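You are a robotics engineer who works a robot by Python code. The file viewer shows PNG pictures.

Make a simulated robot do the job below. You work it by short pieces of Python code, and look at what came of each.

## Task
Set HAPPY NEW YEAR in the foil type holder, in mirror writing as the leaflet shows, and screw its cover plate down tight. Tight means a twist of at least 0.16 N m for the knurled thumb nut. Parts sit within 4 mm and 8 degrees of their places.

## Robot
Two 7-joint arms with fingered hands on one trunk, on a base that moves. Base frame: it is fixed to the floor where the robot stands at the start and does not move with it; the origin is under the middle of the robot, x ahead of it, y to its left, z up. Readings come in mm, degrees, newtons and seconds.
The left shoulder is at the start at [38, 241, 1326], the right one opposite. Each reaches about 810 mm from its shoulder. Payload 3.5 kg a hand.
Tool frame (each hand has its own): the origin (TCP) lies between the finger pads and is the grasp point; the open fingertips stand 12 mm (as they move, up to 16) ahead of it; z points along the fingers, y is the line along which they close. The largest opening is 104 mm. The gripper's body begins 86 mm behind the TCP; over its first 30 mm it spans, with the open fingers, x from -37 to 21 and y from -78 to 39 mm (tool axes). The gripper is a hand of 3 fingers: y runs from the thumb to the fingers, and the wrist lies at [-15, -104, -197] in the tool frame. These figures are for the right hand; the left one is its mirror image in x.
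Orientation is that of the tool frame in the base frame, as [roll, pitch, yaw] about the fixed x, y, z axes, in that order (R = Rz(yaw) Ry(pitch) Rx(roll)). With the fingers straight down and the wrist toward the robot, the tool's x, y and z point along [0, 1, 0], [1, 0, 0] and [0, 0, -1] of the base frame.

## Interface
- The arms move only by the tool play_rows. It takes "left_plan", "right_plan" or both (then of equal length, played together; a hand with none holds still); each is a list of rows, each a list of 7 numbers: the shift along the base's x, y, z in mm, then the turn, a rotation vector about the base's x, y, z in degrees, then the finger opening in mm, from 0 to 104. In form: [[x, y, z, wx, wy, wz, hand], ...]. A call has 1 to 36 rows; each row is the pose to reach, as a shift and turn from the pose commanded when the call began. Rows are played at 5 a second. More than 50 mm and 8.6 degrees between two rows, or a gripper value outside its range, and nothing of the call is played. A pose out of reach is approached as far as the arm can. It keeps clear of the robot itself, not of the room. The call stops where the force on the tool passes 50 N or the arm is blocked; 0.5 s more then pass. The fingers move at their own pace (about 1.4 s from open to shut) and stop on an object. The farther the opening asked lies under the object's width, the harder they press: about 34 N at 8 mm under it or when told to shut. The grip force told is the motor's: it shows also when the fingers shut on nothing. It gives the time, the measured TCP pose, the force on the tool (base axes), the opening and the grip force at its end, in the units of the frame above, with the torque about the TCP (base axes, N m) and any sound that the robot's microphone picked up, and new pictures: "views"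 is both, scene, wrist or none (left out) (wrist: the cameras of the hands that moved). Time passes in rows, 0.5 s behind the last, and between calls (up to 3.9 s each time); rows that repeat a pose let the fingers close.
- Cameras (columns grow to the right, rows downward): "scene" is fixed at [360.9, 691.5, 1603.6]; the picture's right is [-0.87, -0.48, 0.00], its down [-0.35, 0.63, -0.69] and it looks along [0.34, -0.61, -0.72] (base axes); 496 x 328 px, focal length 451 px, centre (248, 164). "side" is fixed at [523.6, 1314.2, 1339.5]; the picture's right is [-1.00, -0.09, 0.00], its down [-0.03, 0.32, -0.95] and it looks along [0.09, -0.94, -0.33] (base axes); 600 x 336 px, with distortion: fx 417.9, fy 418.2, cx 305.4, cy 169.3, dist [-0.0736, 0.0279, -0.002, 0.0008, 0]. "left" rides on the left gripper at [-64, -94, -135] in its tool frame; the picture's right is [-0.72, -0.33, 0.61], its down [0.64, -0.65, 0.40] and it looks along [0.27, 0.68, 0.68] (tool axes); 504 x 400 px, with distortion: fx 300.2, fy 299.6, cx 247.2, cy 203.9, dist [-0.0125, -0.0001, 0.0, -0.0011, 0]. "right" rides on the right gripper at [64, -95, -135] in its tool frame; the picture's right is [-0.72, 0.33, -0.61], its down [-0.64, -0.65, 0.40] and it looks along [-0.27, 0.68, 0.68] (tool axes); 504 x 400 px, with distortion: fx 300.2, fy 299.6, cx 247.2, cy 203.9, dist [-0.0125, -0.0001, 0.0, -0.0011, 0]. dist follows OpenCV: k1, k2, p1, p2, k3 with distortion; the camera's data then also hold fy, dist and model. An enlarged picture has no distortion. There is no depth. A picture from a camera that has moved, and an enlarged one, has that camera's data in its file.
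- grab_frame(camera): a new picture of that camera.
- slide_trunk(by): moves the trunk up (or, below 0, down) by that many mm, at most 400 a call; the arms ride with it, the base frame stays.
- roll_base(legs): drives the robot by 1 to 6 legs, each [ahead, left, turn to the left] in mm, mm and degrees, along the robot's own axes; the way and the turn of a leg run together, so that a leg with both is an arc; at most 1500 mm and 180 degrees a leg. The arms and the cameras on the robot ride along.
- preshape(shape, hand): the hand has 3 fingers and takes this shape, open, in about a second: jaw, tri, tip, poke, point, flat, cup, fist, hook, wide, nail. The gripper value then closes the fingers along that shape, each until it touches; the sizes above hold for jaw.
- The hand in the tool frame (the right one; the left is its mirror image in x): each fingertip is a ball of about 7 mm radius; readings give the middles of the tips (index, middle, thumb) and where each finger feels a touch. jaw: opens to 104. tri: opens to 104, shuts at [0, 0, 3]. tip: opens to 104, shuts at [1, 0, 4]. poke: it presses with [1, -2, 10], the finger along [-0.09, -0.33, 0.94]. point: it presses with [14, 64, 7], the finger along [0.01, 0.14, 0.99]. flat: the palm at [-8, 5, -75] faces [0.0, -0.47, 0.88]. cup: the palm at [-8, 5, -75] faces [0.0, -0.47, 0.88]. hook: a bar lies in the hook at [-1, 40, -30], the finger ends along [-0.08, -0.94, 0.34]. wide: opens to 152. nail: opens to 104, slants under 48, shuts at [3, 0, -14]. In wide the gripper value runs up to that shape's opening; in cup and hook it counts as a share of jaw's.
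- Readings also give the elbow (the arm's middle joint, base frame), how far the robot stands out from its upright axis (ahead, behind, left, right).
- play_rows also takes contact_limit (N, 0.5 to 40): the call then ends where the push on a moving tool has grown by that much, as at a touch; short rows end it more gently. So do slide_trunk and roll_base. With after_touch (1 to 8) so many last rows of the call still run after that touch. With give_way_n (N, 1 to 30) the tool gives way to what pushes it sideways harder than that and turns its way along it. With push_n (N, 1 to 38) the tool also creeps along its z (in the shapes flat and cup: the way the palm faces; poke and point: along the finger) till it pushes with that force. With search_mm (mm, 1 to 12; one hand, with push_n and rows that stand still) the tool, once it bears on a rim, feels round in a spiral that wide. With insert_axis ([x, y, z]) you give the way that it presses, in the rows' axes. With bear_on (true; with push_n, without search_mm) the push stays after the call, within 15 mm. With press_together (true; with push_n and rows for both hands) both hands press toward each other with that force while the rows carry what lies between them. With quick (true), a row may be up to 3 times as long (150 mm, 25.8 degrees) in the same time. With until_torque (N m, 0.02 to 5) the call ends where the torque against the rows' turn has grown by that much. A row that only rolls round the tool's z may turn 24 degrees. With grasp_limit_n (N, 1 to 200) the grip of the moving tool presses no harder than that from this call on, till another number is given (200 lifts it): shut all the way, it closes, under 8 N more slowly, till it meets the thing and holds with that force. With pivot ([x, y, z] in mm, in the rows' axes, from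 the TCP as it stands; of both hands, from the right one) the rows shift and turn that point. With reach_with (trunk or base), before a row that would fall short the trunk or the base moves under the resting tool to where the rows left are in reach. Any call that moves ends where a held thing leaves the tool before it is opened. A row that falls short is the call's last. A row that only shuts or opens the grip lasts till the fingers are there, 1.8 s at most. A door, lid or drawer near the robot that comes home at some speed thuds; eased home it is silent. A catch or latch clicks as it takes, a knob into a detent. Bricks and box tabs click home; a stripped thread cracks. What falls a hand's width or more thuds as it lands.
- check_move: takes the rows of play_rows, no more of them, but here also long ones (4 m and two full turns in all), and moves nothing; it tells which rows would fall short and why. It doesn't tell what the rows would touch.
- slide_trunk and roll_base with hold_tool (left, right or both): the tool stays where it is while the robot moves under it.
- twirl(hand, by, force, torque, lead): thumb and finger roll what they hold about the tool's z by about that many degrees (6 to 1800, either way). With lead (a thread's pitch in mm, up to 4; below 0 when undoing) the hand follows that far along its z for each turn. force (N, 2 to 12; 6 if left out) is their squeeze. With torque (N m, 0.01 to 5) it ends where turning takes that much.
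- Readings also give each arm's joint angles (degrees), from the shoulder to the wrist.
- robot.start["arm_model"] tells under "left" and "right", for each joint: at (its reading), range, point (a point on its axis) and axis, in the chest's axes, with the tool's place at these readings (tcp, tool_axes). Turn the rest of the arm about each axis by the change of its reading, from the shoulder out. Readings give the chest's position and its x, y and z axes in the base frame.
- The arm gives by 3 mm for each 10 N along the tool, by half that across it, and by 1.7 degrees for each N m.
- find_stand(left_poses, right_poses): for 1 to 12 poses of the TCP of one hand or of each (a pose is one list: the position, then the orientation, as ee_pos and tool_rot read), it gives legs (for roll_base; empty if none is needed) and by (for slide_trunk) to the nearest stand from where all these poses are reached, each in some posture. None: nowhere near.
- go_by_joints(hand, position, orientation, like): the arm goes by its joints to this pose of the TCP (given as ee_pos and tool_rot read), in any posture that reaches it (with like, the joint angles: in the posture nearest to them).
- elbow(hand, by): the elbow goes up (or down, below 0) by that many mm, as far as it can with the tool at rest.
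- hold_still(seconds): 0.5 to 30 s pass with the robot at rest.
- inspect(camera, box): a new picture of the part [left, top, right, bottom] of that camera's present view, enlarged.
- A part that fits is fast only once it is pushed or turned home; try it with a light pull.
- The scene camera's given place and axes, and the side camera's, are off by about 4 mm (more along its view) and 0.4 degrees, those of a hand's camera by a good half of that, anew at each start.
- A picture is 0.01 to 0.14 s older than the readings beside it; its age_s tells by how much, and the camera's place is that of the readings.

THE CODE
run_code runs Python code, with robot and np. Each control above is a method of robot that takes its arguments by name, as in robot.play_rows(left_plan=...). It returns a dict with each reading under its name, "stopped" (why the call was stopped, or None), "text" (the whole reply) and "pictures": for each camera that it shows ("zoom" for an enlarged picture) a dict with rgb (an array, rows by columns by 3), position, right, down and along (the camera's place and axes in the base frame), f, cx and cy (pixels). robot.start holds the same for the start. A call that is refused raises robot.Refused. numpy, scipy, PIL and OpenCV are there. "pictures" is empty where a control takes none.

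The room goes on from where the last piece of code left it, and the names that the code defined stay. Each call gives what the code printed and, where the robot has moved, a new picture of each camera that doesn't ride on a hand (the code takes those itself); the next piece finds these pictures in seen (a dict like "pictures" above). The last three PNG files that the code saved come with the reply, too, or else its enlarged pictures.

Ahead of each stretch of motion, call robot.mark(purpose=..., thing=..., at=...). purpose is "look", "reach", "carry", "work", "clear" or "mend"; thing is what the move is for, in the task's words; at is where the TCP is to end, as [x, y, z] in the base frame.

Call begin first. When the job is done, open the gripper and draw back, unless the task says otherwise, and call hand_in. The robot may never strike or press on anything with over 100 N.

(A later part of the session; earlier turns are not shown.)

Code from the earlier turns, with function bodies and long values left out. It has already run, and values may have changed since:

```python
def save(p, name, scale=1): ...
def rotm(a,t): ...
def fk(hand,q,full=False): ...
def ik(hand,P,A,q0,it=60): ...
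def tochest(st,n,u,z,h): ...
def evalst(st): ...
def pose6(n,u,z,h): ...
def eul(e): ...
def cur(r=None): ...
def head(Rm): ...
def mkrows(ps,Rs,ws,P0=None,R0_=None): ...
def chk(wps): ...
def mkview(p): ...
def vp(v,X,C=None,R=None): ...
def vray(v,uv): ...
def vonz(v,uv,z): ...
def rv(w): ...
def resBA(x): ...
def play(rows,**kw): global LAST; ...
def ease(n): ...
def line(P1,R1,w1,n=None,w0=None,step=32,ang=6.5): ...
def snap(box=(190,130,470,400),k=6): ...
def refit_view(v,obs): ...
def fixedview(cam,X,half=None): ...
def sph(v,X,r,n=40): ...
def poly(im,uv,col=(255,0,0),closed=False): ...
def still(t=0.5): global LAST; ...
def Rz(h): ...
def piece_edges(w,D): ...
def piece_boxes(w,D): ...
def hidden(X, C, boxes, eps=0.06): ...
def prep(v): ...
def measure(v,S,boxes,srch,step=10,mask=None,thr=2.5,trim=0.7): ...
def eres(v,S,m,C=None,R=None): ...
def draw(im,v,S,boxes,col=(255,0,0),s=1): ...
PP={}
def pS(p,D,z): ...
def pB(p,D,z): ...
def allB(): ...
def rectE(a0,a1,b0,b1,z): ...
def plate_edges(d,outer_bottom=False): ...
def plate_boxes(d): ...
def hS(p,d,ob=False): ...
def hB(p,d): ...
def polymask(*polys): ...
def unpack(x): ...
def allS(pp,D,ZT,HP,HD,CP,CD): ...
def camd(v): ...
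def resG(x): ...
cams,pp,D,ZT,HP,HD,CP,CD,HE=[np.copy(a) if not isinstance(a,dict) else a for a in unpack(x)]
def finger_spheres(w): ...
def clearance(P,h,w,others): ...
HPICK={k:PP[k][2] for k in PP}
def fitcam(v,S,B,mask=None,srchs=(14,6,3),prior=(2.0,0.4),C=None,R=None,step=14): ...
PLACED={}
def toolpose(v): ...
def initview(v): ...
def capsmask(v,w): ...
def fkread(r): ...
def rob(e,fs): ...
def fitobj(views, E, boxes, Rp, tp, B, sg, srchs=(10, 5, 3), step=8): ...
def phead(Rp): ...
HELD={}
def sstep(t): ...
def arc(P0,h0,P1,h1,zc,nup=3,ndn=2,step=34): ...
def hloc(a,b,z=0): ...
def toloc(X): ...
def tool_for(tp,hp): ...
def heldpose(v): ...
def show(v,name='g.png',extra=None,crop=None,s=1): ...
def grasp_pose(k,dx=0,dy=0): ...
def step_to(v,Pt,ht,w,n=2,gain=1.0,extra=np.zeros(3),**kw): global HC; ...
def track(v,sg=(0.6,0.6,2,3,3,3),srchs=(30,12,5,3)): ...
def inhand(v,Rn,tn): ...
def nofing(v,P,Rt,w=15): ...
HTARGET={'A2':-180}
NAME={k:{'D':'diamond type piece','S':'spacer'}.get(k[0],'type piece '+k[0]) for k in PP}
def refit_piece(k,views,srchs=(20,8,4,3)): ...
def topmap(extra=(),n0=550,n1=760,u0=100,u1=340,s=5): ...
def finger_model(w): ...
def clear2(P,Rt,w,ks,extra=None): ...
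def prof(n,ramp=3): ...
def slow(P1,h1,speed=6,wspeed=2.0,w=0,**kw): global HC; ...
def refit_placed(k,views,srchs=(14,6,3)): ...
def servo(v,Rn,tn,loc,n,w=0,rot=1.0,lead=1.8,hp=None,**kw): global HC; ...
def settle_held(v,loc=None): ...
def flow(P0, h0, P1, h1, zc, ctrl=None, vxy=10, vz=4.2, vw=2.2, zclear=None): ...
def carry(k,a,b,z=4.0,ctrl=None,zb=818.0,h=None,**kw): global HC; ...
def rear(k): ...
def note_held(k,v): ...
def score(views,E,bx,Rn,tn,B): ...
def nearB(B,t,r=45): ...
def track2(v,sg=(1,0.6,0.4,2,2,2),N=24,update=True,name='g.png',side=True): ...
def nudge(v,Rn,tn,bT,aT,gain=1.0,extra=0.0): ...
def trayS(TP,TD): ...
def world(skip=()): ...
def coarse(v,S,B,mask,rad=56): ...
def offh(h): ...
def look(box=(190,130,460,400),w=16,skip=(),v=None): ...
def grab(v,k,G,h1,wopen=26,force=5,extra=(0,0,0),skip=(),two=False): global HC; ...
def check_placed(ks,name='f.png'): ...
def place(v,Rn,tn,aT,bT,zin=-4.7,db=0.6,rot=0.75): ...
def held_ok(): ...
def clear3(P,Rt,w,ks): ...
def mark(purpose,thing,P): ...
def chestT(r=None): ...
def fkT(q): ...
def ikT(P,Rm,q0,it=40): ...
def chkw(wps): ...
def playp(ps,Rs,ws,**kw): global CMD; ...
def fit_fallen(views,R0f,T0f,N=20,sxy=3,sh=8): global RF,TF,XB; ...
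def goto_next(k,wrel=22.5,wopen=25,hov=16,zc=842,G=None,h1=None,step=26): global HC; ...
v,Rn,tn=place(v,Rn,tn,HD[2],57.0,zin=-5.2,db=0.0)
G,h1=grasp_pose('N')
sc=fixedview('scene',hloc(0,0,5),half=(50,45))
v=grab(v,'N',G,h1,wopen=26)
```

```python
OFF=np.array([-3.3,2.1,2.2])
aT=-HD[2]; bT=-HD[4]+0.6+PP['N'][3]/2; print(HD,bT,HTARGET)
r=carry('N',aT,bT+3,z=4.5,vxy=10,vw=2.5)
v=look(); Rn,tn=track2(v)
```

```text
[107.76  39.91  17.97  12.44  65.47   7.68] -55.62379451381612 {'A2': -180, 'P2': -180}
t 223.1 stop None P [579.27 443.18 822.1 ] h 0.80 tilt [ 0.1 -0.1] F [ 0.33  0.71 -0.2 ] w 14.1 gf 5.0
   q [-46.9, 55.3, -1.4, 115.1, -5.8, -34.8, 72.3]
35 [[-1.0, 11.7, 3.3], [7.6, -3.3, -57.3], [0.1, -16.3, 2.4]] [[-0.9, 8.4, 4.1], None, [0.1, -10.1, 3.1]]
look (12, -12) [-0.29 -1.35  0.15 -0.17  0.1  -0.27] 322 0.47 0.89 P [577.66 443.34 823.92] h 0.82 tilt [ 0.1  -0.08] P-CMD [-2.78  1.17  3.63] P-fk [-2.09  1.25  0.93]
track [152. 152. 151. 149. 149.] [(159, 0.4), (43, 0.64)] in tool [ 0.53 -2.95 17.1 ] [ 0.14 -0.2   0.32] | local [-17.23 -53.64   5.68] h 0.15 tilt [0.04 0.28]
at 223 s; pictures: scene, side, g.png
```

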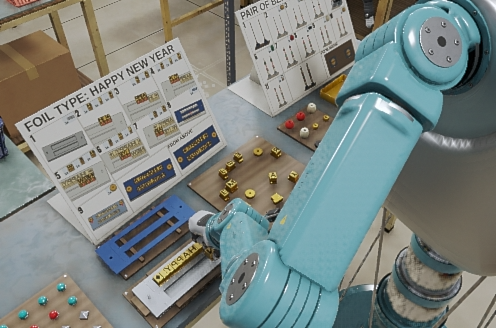

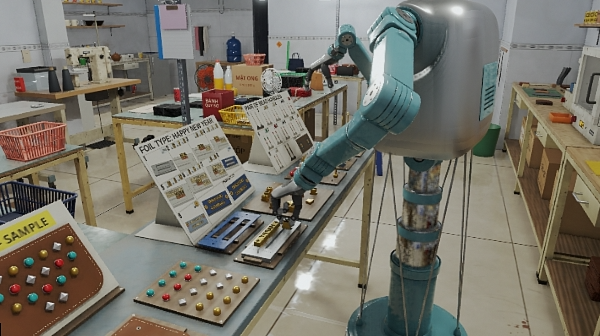

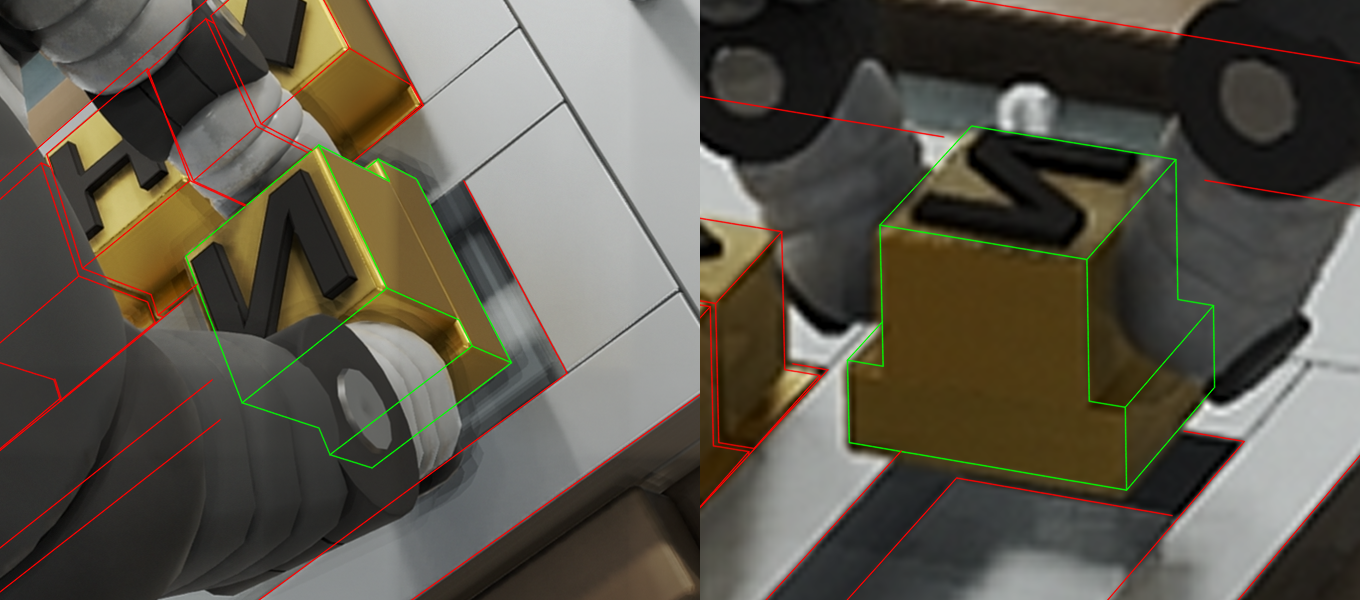

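```python
v,Rn,tn=place(v,Rn,tn,aT,bT,zin=-4.0)
```

```text
servo dP [-0.73 -1.46 -4.18] drot [ 0.21 -0.03 -0.11]
t 223.9 stop None P [577.23 441.9  816.7 ] h 0.80 tilt [0.1 0. ] F [-0.44  0.09 -1.3 ] w 14.1 gf 4.7
   q [-45.9, 54.5, -2.4, 114.3, -6.3, -34.7, 71.9]
look (22, 2) [ 0.01 -0.99 -0.91 -0.07  0.24 -0.36] 298 0.39 0.78 P [577.72 442.22 818.88] h 0.81 tilt [0.27 0.03] P-CMD [-1.99  1.51  2.77] P-fk [-0.76  1.3   0.94]
track [159. 156. 156. 152. 147.] [(154, 0.25), (43, 0.58)] in tool [ 0.29 -3.32 16.36] [-0.41 -0.01  0.65] | local [-17.51 -54.97   1.37] h -0.19 tilt [-0.68 -0.02]
servo dP [-0.45 -0.85 -5.37] drot [-0.  0.  0.]
t 225.0 stop None P [576.58 440.48 813.4 ] h 0.80 tilt [0.2 0. ] F [-0.38  0.62 -0.2 ] w 14.0 gf 4.6
   q [-44.9, 53.5, -3.3, 113.3, -6.9, -34.2, 71.6]
look (18, -10) [ 0.19 -1.2  -1.5  -0.17  0.25 -0.36] 259 0.49 0.73 P [576.28 441.19 813.36] h 0.81 tilt [0.29 0.13] P-CMD [-2.97  1.33  2.62] P-fk [-1.3   1.85  0.86]
track [103. 102.  98.  95.  93.] [(106, 0.54), (36, 0.58)] in tool [ 0.7  -2.64 16.39] [-2.17  1.05  1.73] | local [-18.26 -55.55  -4.18] h -1.30 tilt [-2.46 -1.17]
target -17.965372915565357 -55.62379451381612
at 225 s; pictures: scene, side, g.png
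```

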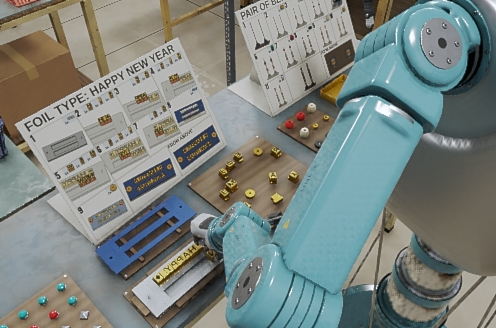

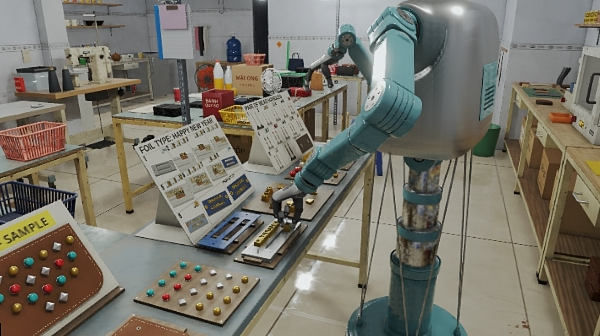

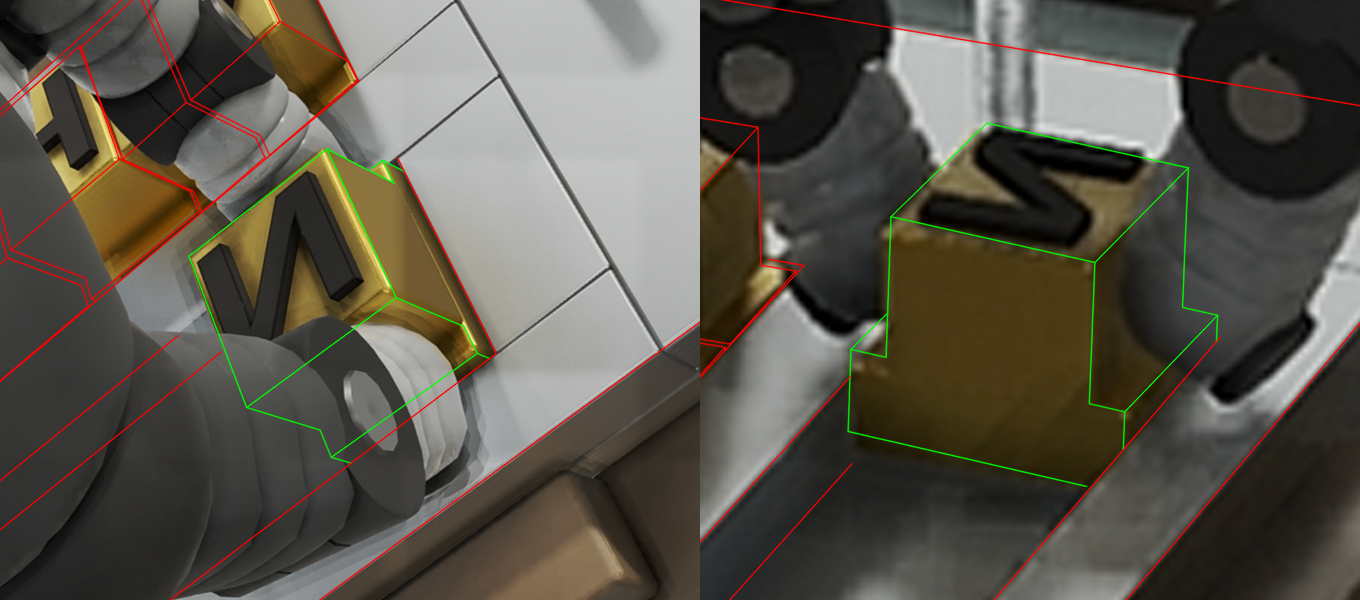

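```python
print(HPICK)
OFF=np.array([-3.2,2.2,3.0]); settle_held(v); G,h1=goto_next('E1',wrel=21,wopen=26,hov=17)
v=look(w=26); refit_piece('E1',[(v,capsmask(v,26),1)]); G,h1=grasp_pose('E1'); show(v,crop=(G,500,450)); check_placed(['N'])
print(G,h1)
```

```text
{'P1': np.float64(-121.11658431569748), 'F': np.float64(172.67548607357588), 'B': np.float64(-88.07834912452681), 'E1': np.float64(0.30167804782959556), 'E2': np.float64(-181.6378298519977), 'M': np.float64(1.0295305182902446), 'N': np.float64(-2.901481972067734), 'H': np.float64(5.635647591837421), 'P2': np.float64(-179.7326385071055), 'R': np.float64(0.7579343955391649), 'S1': np.float64(1.2376101404263904), 'A1': np.float64(-39.77602362729548), 'Y1': np.float64(-173.19207527060644), 'S2': np.float64(0.06038515266691196), 'W': np.float64(2.816571543843042), 'S3': np.float64(-30.81295244264575), 'Y2': np.float64(-173.36755966356554), 'D1': np.float64(0.9870947969046066), 'D2': np.float64(3.154868001953247), 'A2': np.float64(-92.69427482674651)}
t 226.5 stop None P [576.29 440.4  813.4 ] h 0.80 tilt [0.1 0. ] F [-1.09 -0.19  0.7 ] w 21.8 gf 0.0
   q [-44.9, 53.6, -3.3, 113.3, -6.9, -34.3, 71.6]
t 230.5 stop None P [747.31 199.21 821.2 ] h 0.80 tilt [0.1 0. ] F [ 0.64 -0.45 -0.6 ] w 23.8 gf 0.0
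   q [13.1, 23.8, -33.4, 93.4, -3.8, -64.6, 53.8]
look (12, -2) [-1.    0.32  0.58  0.21  0.15 -0.25] 272 0.56 0.82 P [745.59 198.69 824.11] h 0.56 tilt [ 0.15 -0.46] P-CMD [-2.3   1.75  2.2 ] P-fk [-1.83  2.18  0.76]
E1 [-0.04  0.02  0.    0.02 -0.    0.01] [(103, 0.59)] [742.94 199.15   0.31  12.8 ]
placed N d [-0.5  -0.32 -0.    0.07  0.02  0.11] [(37, 0.55), (22, 0.36)] local [-18.47 -55.86  -7.68] h 0.11 edges -65.11 -46.61
[744.64 199.16 807.91] 0.3072250661617791
at 231 s; pictures: scene, side, g.png, f.png
```

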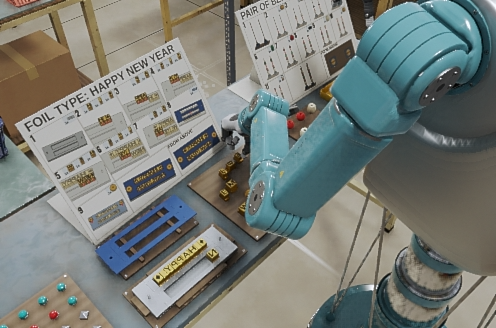

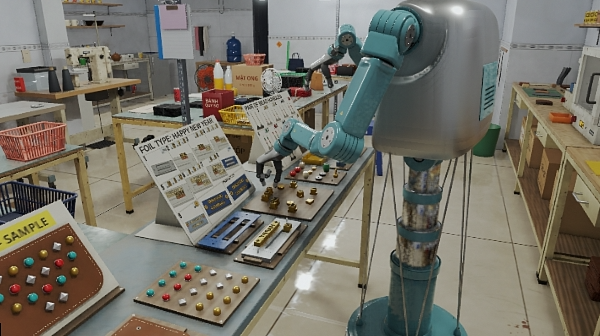

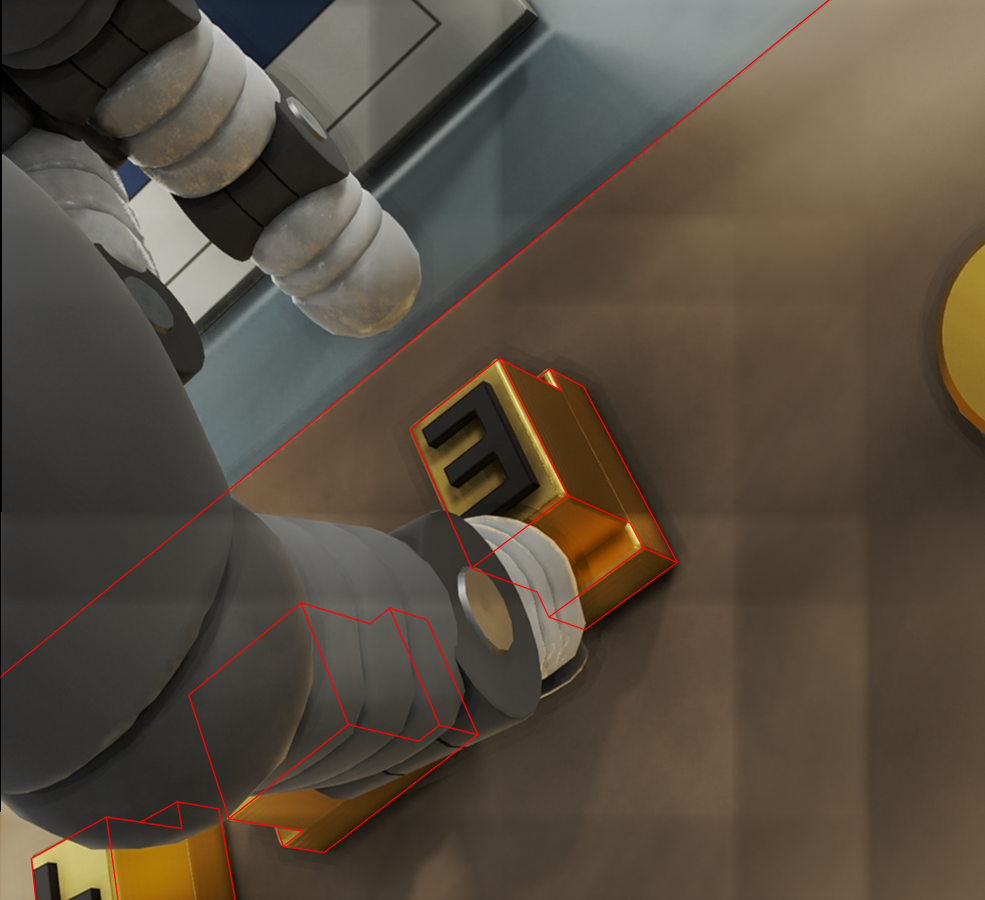

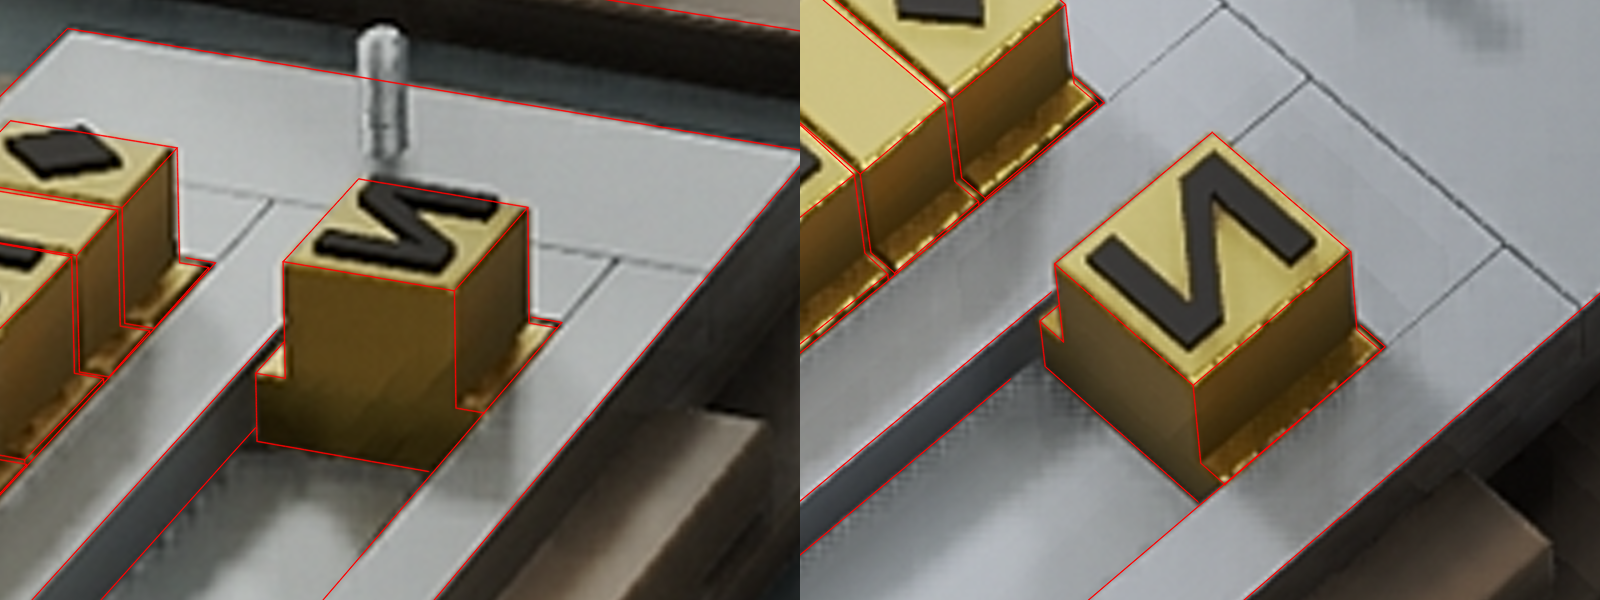

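```python
v=grab(v,'E1',G,h1,wopen=26,extra=(0.8,0,0.7)); print(held_ok(),HELD['t'])
```

```text
t 232.9 stop None P [745.42 198.17 808.8 ] h 0.30 tilt [ 0.2 -0.2] F [-0.15  0.17 -0.1 ] w 10.4 gf 5.2
   q [12.7, 23.2, -33.8, 90.4, -4.6, -61.5, 54.1]
[[0.0, 12.0, 4.8], [8.5, -2.9, -53.5], [-0.4, -16.0, 2.3]] [[-0.6, 6.8, 4.7], None, [-0.2, -10.8, 2.6]]
look (8, -12) [-0.62  0.44 -1.1   0.08  0.34 -0.11] 193 0.26 0.91 P [743.78 198.92 808.  ] h 0.16 tilt [ 0.35 -0.33] P-CMD [-3.96  1.51  1.6 ] P-fk [-1.44  1.96  0.81]
held E1 moved [-2.19  0.07  0.  ] [(81, 0.76)] score 105 in tool [ 0.42 -3.14 18.47] rot [0.07 0.11 0.53]
True [ 0.42 -3.14 18.47]
at 233 s; pictures: scene, side, f.png
```

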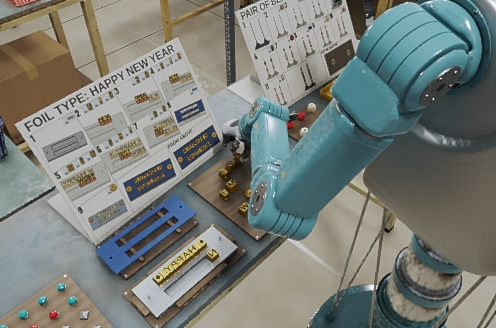

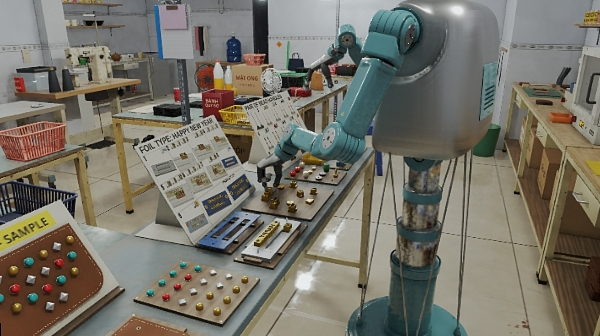

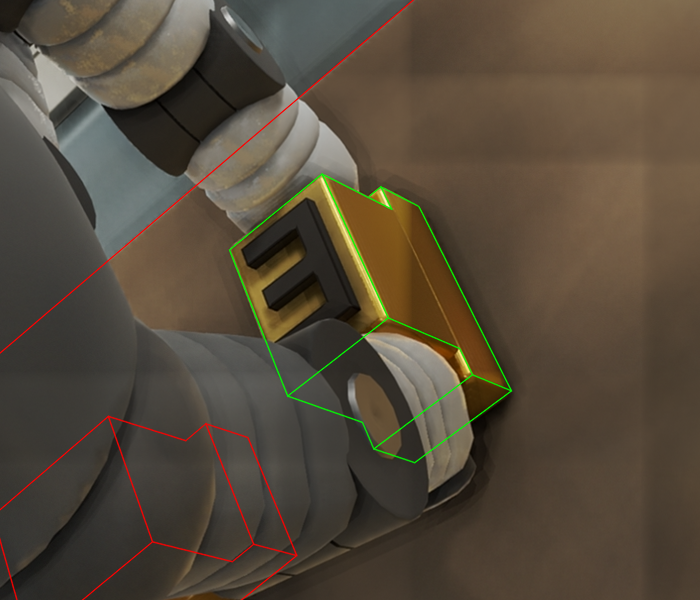

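```python
OFF=np.array([-2.9,1.5,3.2])
aT=-HD[2]; bT=rear('N')+PP['E1'][3]/2+0.4; print(bT)
r=carry('E1',aT,bT+2.5,z=4.5,ctrl=(645,232),vxy=11,vw=2.5)
v=look(); Rn,tn=track2(v)
```

```text
-39.809988580708406
t 237.4 stop None P [644.19 292.33 834.4 ] h 0.70 tilt [ 0.1 -0.1] F [ 0.08 -0.29 -1.  ] w 10.4 gf 5.0
   q [-11.5, 41.9, -26.5, 116.8, -4.6, -61.7, 62.6]
21 [[0.0, 12.0, 4.8], [7.9, -3.0, -57.2], [-0.4, -16.0, 2.3]] [[0.1, 7.6, 4.6], None, [-0.6, -10.2, 3.2]]
t 242.0 stop None P [578.25 459.9  821.1 ] h 1.30 tilt [0.2 0. ] F [-0.76 -0.62  0.6 ] w 10.5 gf 4.4
   q [-49.1, 59.4, -1.7, 113.3, -9.2, -32.4, 80.0]
21 [[0.0, 12.0, 4.8], [7.9, -3.0, -57.2], [-1.5, -15.7, 2.8]] [[-0.4, 8.6, 5.4], None, [-1.2, -9.7, 2.4]]
look (12, -8) [-0.76 -1.34  0.27 -0.16  0.14 -0.34] 446 0.52 0.73 P [576.65 460.15 823.47] h 1.23 tilt [ 0.14 -0.09] P-CMD [-3.3   1.9   2.56] P-fk [-2.5   0.83  1.02]
track [99. 99. 98. 97. 97.] [(105, 0.37), (32, 0.48)] in tool [ 0.04 -2.88 19.23] [ 0.4  -0.87 -0.85] | local [-18.05 -37.34   3.1 ] h 1.72 tilt [0.23 0.98]
at 242 s; pictures: scene, side, g.png
```

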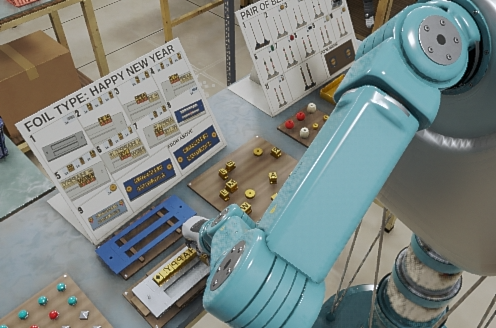

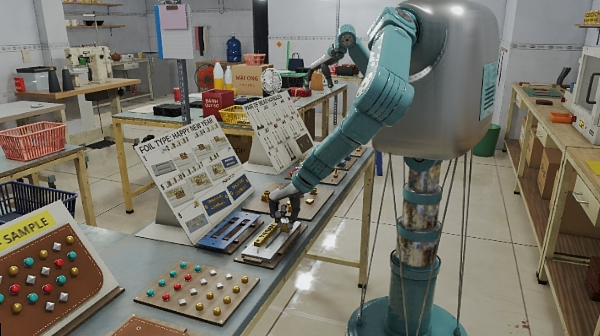

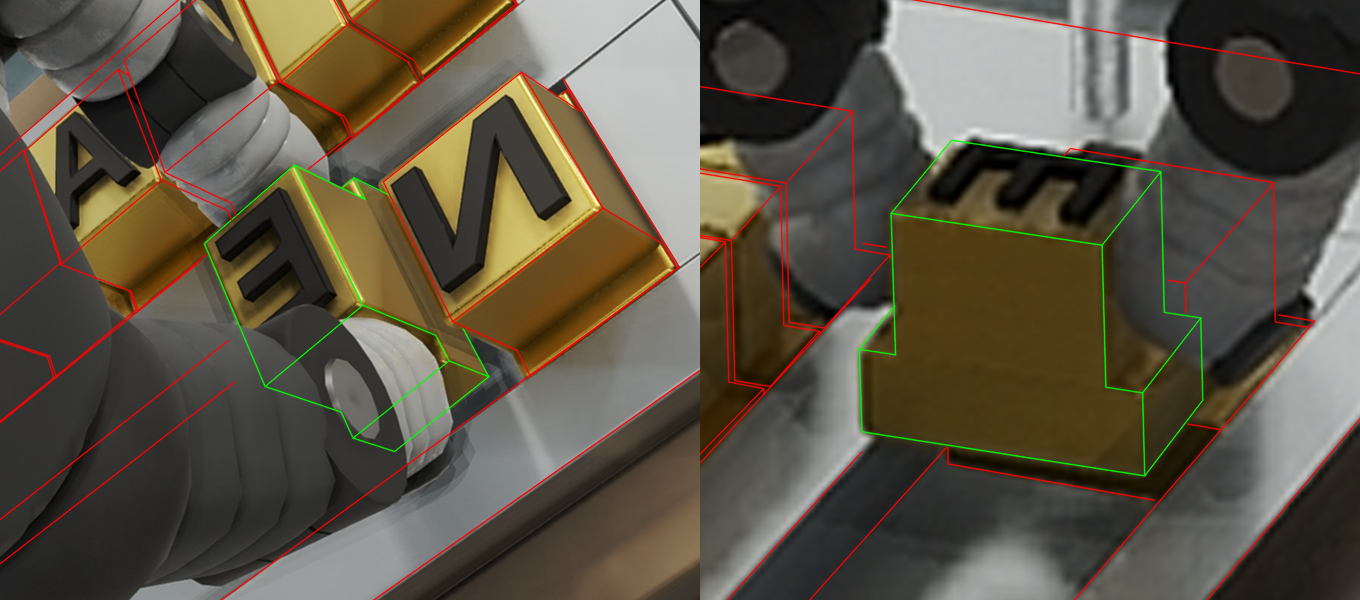

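```python
v,Rn,tn=place(v,Rn,tn,aT,bT,zin=-4.6)
```

```text
servo dP [ 0.03 -2.18 -1.59] drot [ 0.73 -0.18 -1.29]
t 243.0 stop None P [578.56 457.6  822.3 ] h -0.10 tilt [0.4 0.5] F [-0.16  0.58 -0.7 ] w 10.4 gf 5.1
   q [-48.7, 59.6, -2.4, 113.4, -9.7, -32.5, 79.3]
look (4, -6) [ 0.18 -0.79 -0.01 -0.01  0.08 -0.34] 425 0.54 0.75 P [577.27 457.51 822.82] h -0.07 tilt [0.26 0.49] P-CMD [-2.72  1.43  3.5 ] P-fk [-1.48  0.2   1.  ]
track [91. 90. 90. 90. 89.] [(96, 0.54), (34, 0.85)] in tool [-0.21 -3.28 19.36] [ 1.87 -1.41 -2.42] | local [-17.81 -39.97   2.31] h 2.00 tilt [1.58 0.96]
servo dP [-0.15  0.16 -6.91] drot [ 0. -0. -0.]
t 244.2 stop None P [578.44 456.53 813.8 ] h -0.10 tilt [0.5 0.5] F [-0.15  0.17 -0.3 ] w 10.4 gf 5.2
   q [-46.9, 58.4, -3.9, 111.8, -10.2, -31.8, 78.7]
look (12, -8) [-0.27 -0.73  0.38  0.02  0.09 -0.36] 382 0.57 0.72 P [576.78 457.51 815.51] h -0.05 tilt [0.28 0.46] P-CMD [-3.05  1.27  3.1 ] P-fk [-1.72  0.48  1.38]
track [85. 85. 84. 77. 75.] [(62, 0.2), (30, 0.32)] in tool [ 0.45 -2.85 19.45] [ 1.22  0.18 -0.06] | local [-17.86 -39.31  -5.08] h -0.32 tilt [ 0.94 -0.64]
target -17.965372915565357 -39.809988580708406
at 244 s; pictures: scene, side, g.png
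```

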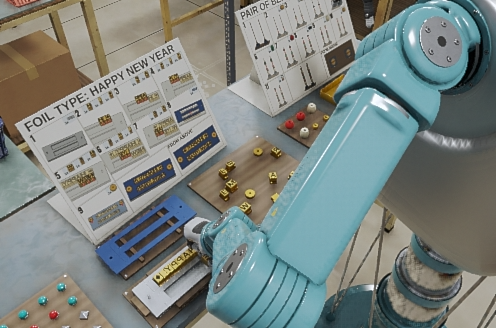

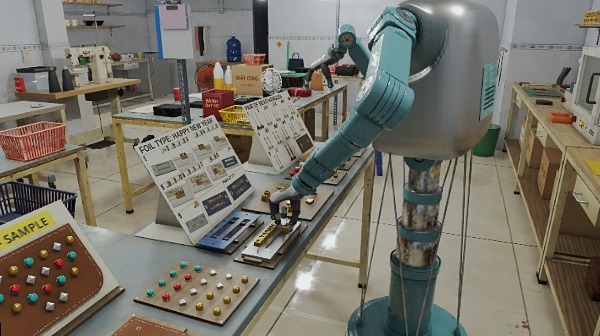

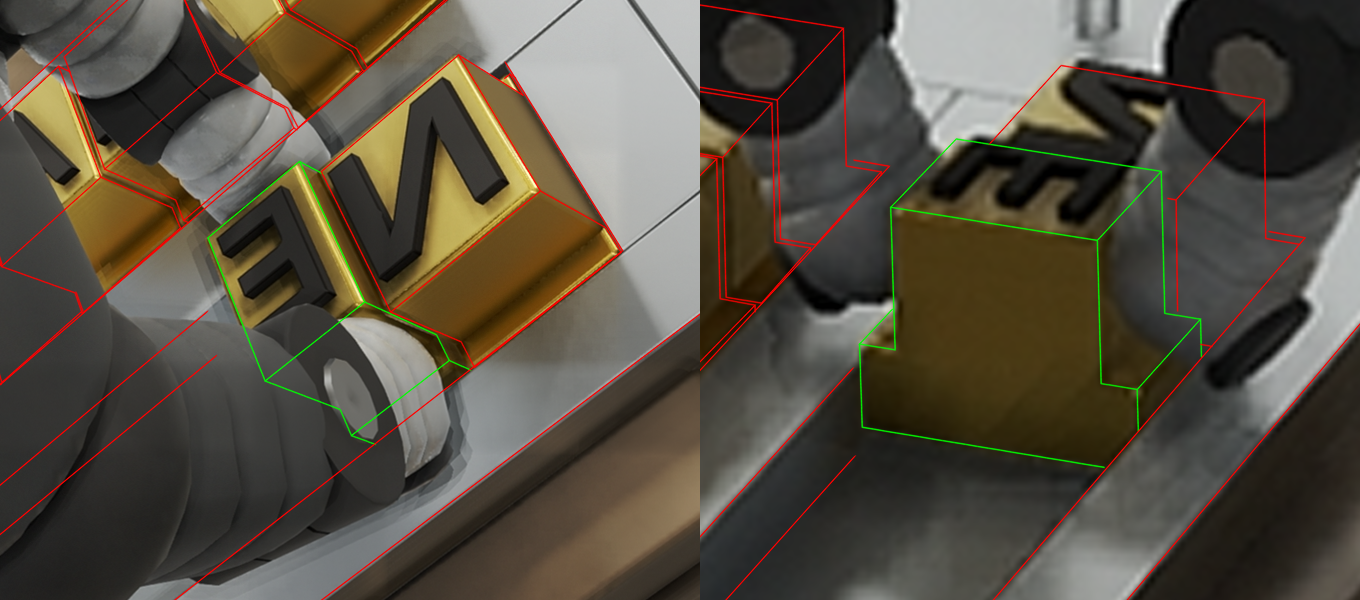

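```python
OFF=np.array([-3.2,2.0,3.0]); settle_held(v); G,h1=goto_next('W',wrel=20,wopen=26,hov=17)
v=look(w=26); refit_piece('W',[(v,capsmask(v,26),1)]); G,h1=grasp_pose('W'); show(v,crop=(G,500,450)); check_placed(['N','E1'])
print(G,h1)
```

```text
t 245.6 stop None P [578.25 456.48 814.  ] h -0.10 tilt [0.3 0.6] F [ 0.01 -0.41 -1.1 ] w 21.5 gf 0.0
   q [-46.9, 58.4, -3.8, 111.8, -10.2, -31.8, 78.7]
t 248.6 stop None P [616.16 305.12 823.7 ] h 3.00 tilt [-0.19 -0.11] F [-0.01 -0.73  0.1 ] w 25.9 gf 0.0
   q [-17.7, 41.8, -24.9, 118.0, -8.9, -60.3, 66.4]
look (20, -12) [-0.73 -0.7  -0.46 -0.11  0.22 -0.17] 512 0.65 0.72 P [614.75 307.11 824.97] h 2.98 tilt [ 0.22 -0.14] P-CMD [-4.07  2.71  3.06] P-fk [-2.02  1.32  1.41]
W [-0.45 -0.02  0.   -0.01 -0.01 -0.13] [(135, 0.61)] [613.48 306.29   2.69  23.3 ]
placed N d [ 0.11  0.6   0.01  0.02 -0.01 -0.75] [(29, 0.84), (15, 0.78)] local [-18.36 -55.25  -7.67] h -0.63 edges -64.50 -46.00
placed E1 d [ 0.01 -0.43  0.01  0.07  0.02 -0.14] [(33, 0.25), (20, 0.34)] local [-17.96 -39.74  -7.67] h -0.14 edges -46.14 -33.34
[615.18 306.37 807.91] 2.6853954130422286
at 249 s; pictures: scene, side, g.png, f.png
```

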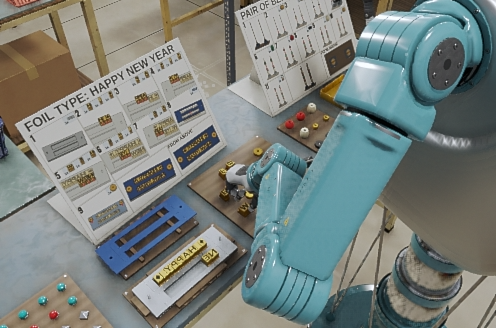

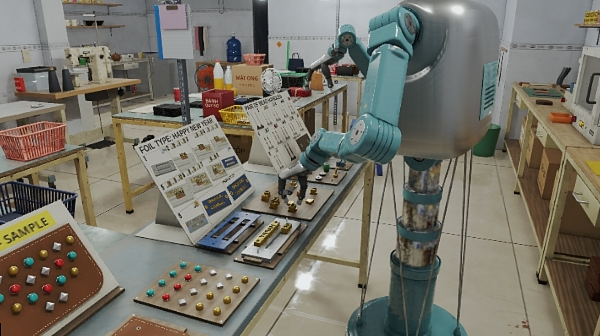

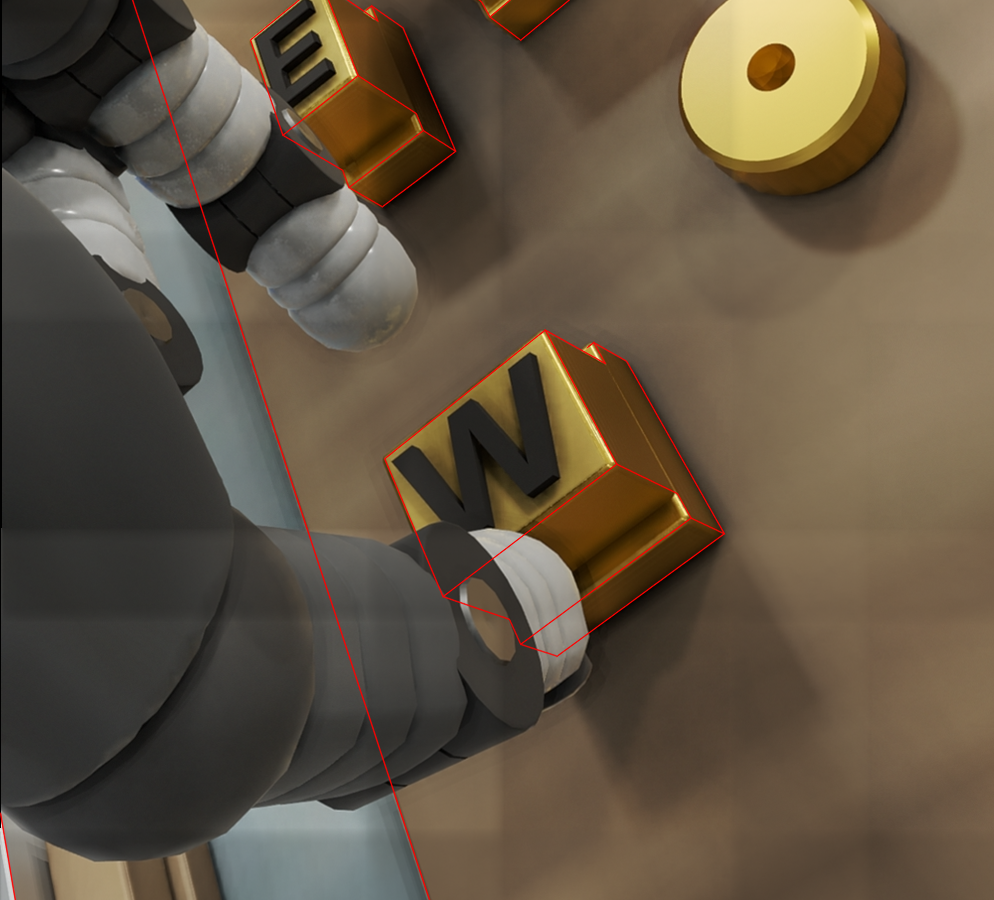

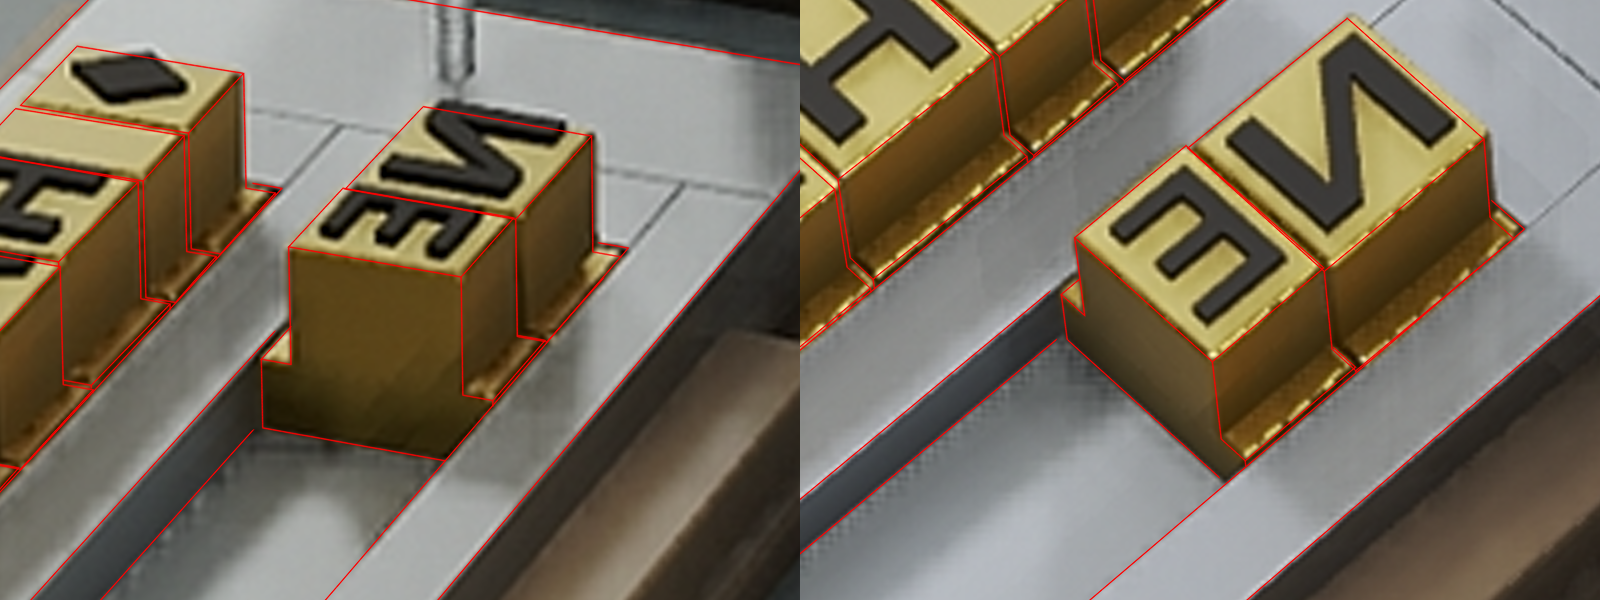

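```python
x_=hloc(-18.4,-55.86); PLACED['N']=np.array([x_[0],x_[1],HP[3],18.5])
v=grab(v,'W',G,h1,wopen=26,extra=(0.3,0,0.2)); print(held_ok(),HELD['t'])
```

```text
t 251.2 stop None P [617.86 304.96 807.5 ] h 3.00 tilt [-0.19 -0.11] F [ 0.03 -0.51  0.3 ] w 15.1 gf 5.0
   q [-16.5, 40.8, -26.5, 114.3, -10.4, -58.0, 67.5]
[[-0.5, 15.5, 4.2], [9.3, -3.0, -53.3], [-0.2, -14.1, 3.3]] [[-0.6, 10.0, 4.2], None, [-0.5, -7.8, 3.0]]
look (6, -10) [-0.67 -0.58 -0.03  0.01  0.19 -0.45] 368 0.69 0.77 P [615.91 305.96 808.16] h 2.97 tilt [ 0.19 -0.25] P-CMD [-3.64  2.3   3.11] P-fk [-2.68  0.66  1.01]
held W moved [1.7  0.26 0.01] [(111, 0.61)] score 115 in tool [ 0.71 -0.76 18.63] rot [-0.13 -0.28  0.06]
True [ 0.71 -0.76 18.63]
at 251 s; pictures: scene, side, f.png
```

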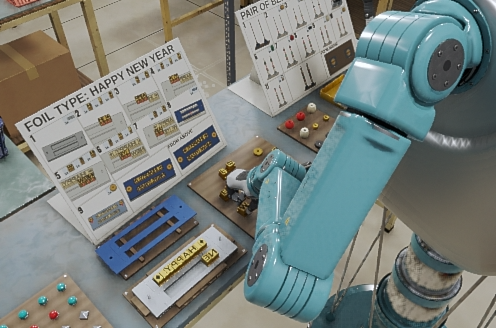

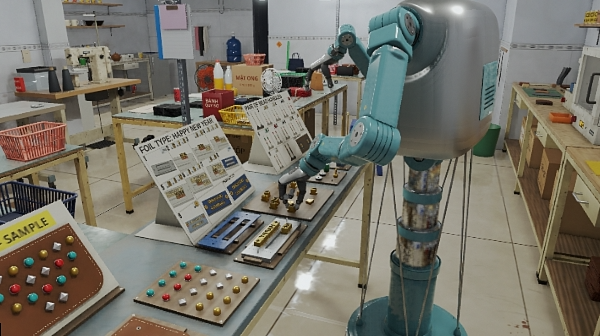

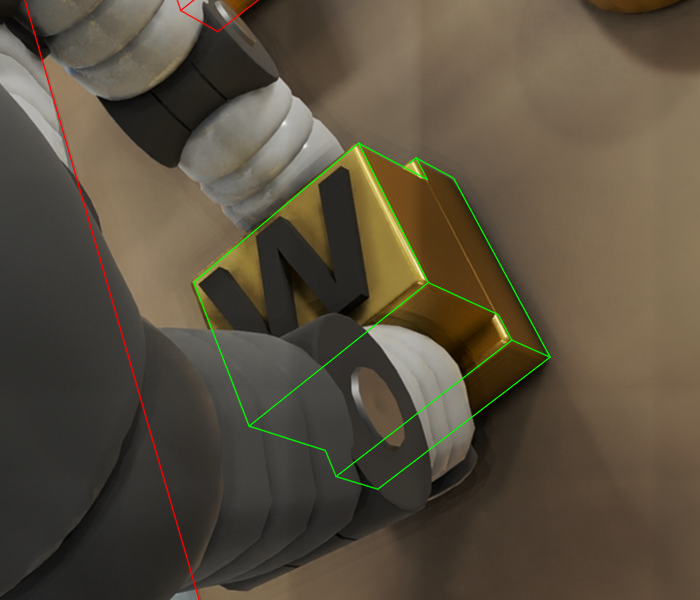

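```python
OFF=np.array([-3.1,1.7,3.0])
aT=-HD[2]; bT=rear('E1')+PP['W'][3]/2+0.4; print(bT)
r=carry('W',aT,bT+2.5,z=4.5,ctrl=(575,380),vxy=9,vw=2.5)
v=look(); Rn,tn=track2(v)
```

```text
-21.287445311873725
t 257.9 stop None P [575.56 478.96 823.5 ] h 1.10 tilt [0.1 0.2] F [-0.35  0.53 -0.8 ] w 15.2 gf 4.6
   q [-52.7, 61.4, 0.8, 111.5, -10.7, -29.2, 83.4]
31 [[-0.5, 15.5, 4.2], [9.0, -2.2, -57.3], [-0.2, -14.1, 3.3]] [[-0.6, 10.4, 3.9], None, [1.3, -7.6, 2.9]]
look (8, -4) [ 0.57 -1.42 -1.55 -0.19  0.26 -0.51] 558 0.70 0.67 P [575.42 478.79 823.71] h 0.92 tilt [ 0.26 -0.06] P-CMD [-2.23  2.55  2.44] P-fk [-0.89  0.7  -0.18]
track [173. 170. 169. 168. 167.] [(170, 0.48), (46, 0.36)] in tool [ 0.88 -0.97 18.56] [ 2.37 -0.77 -0.65] | local [-17.23 -17.81   4.01] h 1.20 tilt [2.09 0.89]
at 258 s; pictures: scene, side, g.png
```

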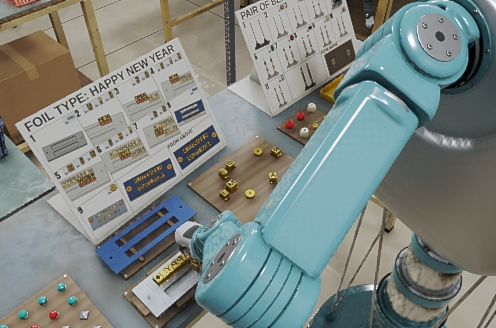

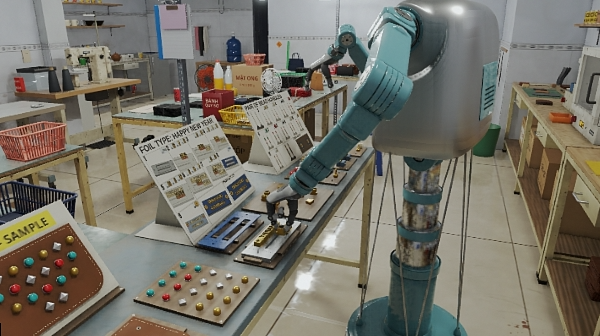

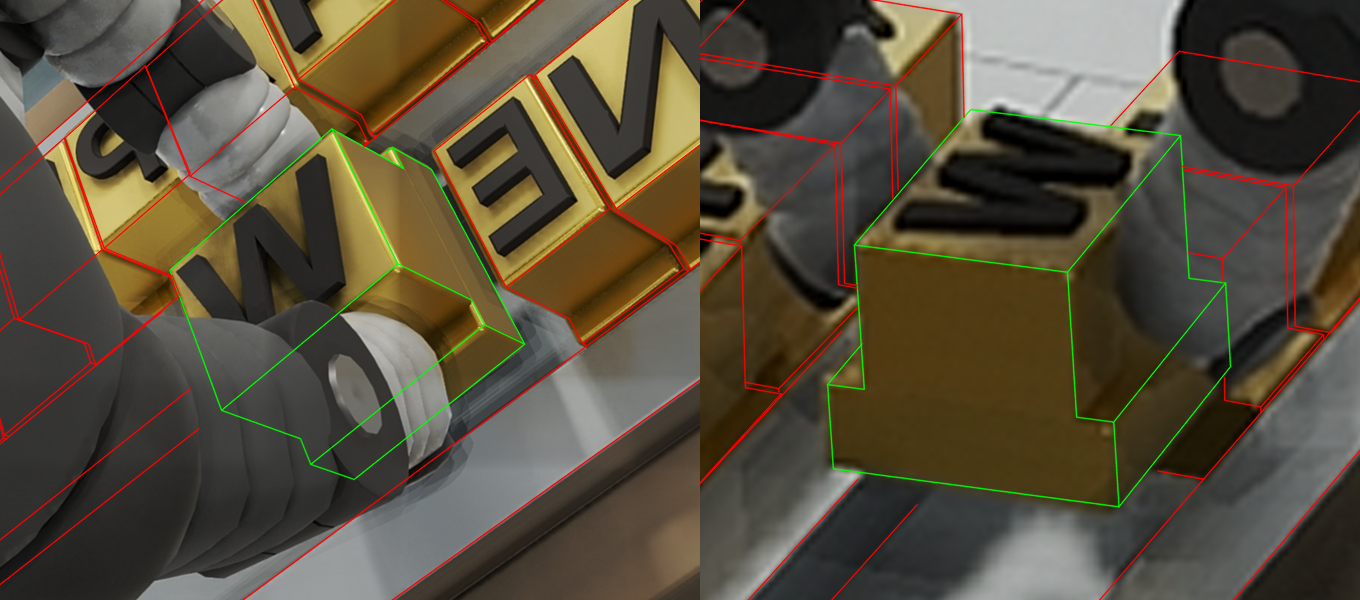

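```python
v,Rn,tn=place(v,Rn,tn,aT,bT,zin=-4.6)
```

```text
servo dP [-1.24 -3.1  -2.5 ] drot [ 0.65 -1.58 -0.91]
t 258.9 stop None P [574.58 474.55 819.9 ] h 0.09 tilt [1.6 0.5] F [ 0.24  0.27 -1.1 ] w 15.2 gf 5.4
   q [-52.3, 58.7, 0.7, 111.3, -13.9, -28.4, 82.5]
look (12, -2) [ 0.59 -0.51 -0.59  0.11  0.13 -0.43] 511 0.68 0.69 P [573.76 475.11 821.26] h -0.07 tilt [1.71 0.29] P-CMD [-2.64  1.98  2.5 ] P-fk [-0.09  0.51  0.2 ]
track [121. 118. 117. 117. 101.] [(122, 0.38), (45, 0.57)] in tool [ 1.37 -0.55 18.58] [ 1.67  0.38 -0.53] | local [-17.99 -20.86   1.55] h 0.12 tilt [-0.05 -0.66]
servo dP [ 0.03 -0.56 -6.15] drot [-0.  0. -0.]
t 260.2 stop None P [575.34 474.03 815.5 ] h 0.19 tilt [1.6  0.51] F [-0.16  2.13 -0.2 ] w 15.2 gf 4.7
   q [-50.5, 58.1, -0.8, 110.2, -14.1, -28.3, 82.0]
look (6, -12) [ 0.5  -0.97 -0.11 -0.01  0.06 -0.54] 474 0.76 0.66 P [573.44 474.74 816.06] h 0.05 tilt [1.64 0.41] P-CMD [-3.    2.16  3.44] P-fk [-1.39  0.79  0.47]
track [109. 106. 105. 104. 103.] [(98, 0.6), (39, 0.44)] in tool [ 1.59 -0.21 18.73] [ 1.11  0.03 -1.72] | local [-18.   -20.97  -3.8 ] h 1.42 tilt [-0.53 -0.42]
target -17.965372915565357 -21.287445311873725
at 260 s; pictures: scene, side, g.png
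```

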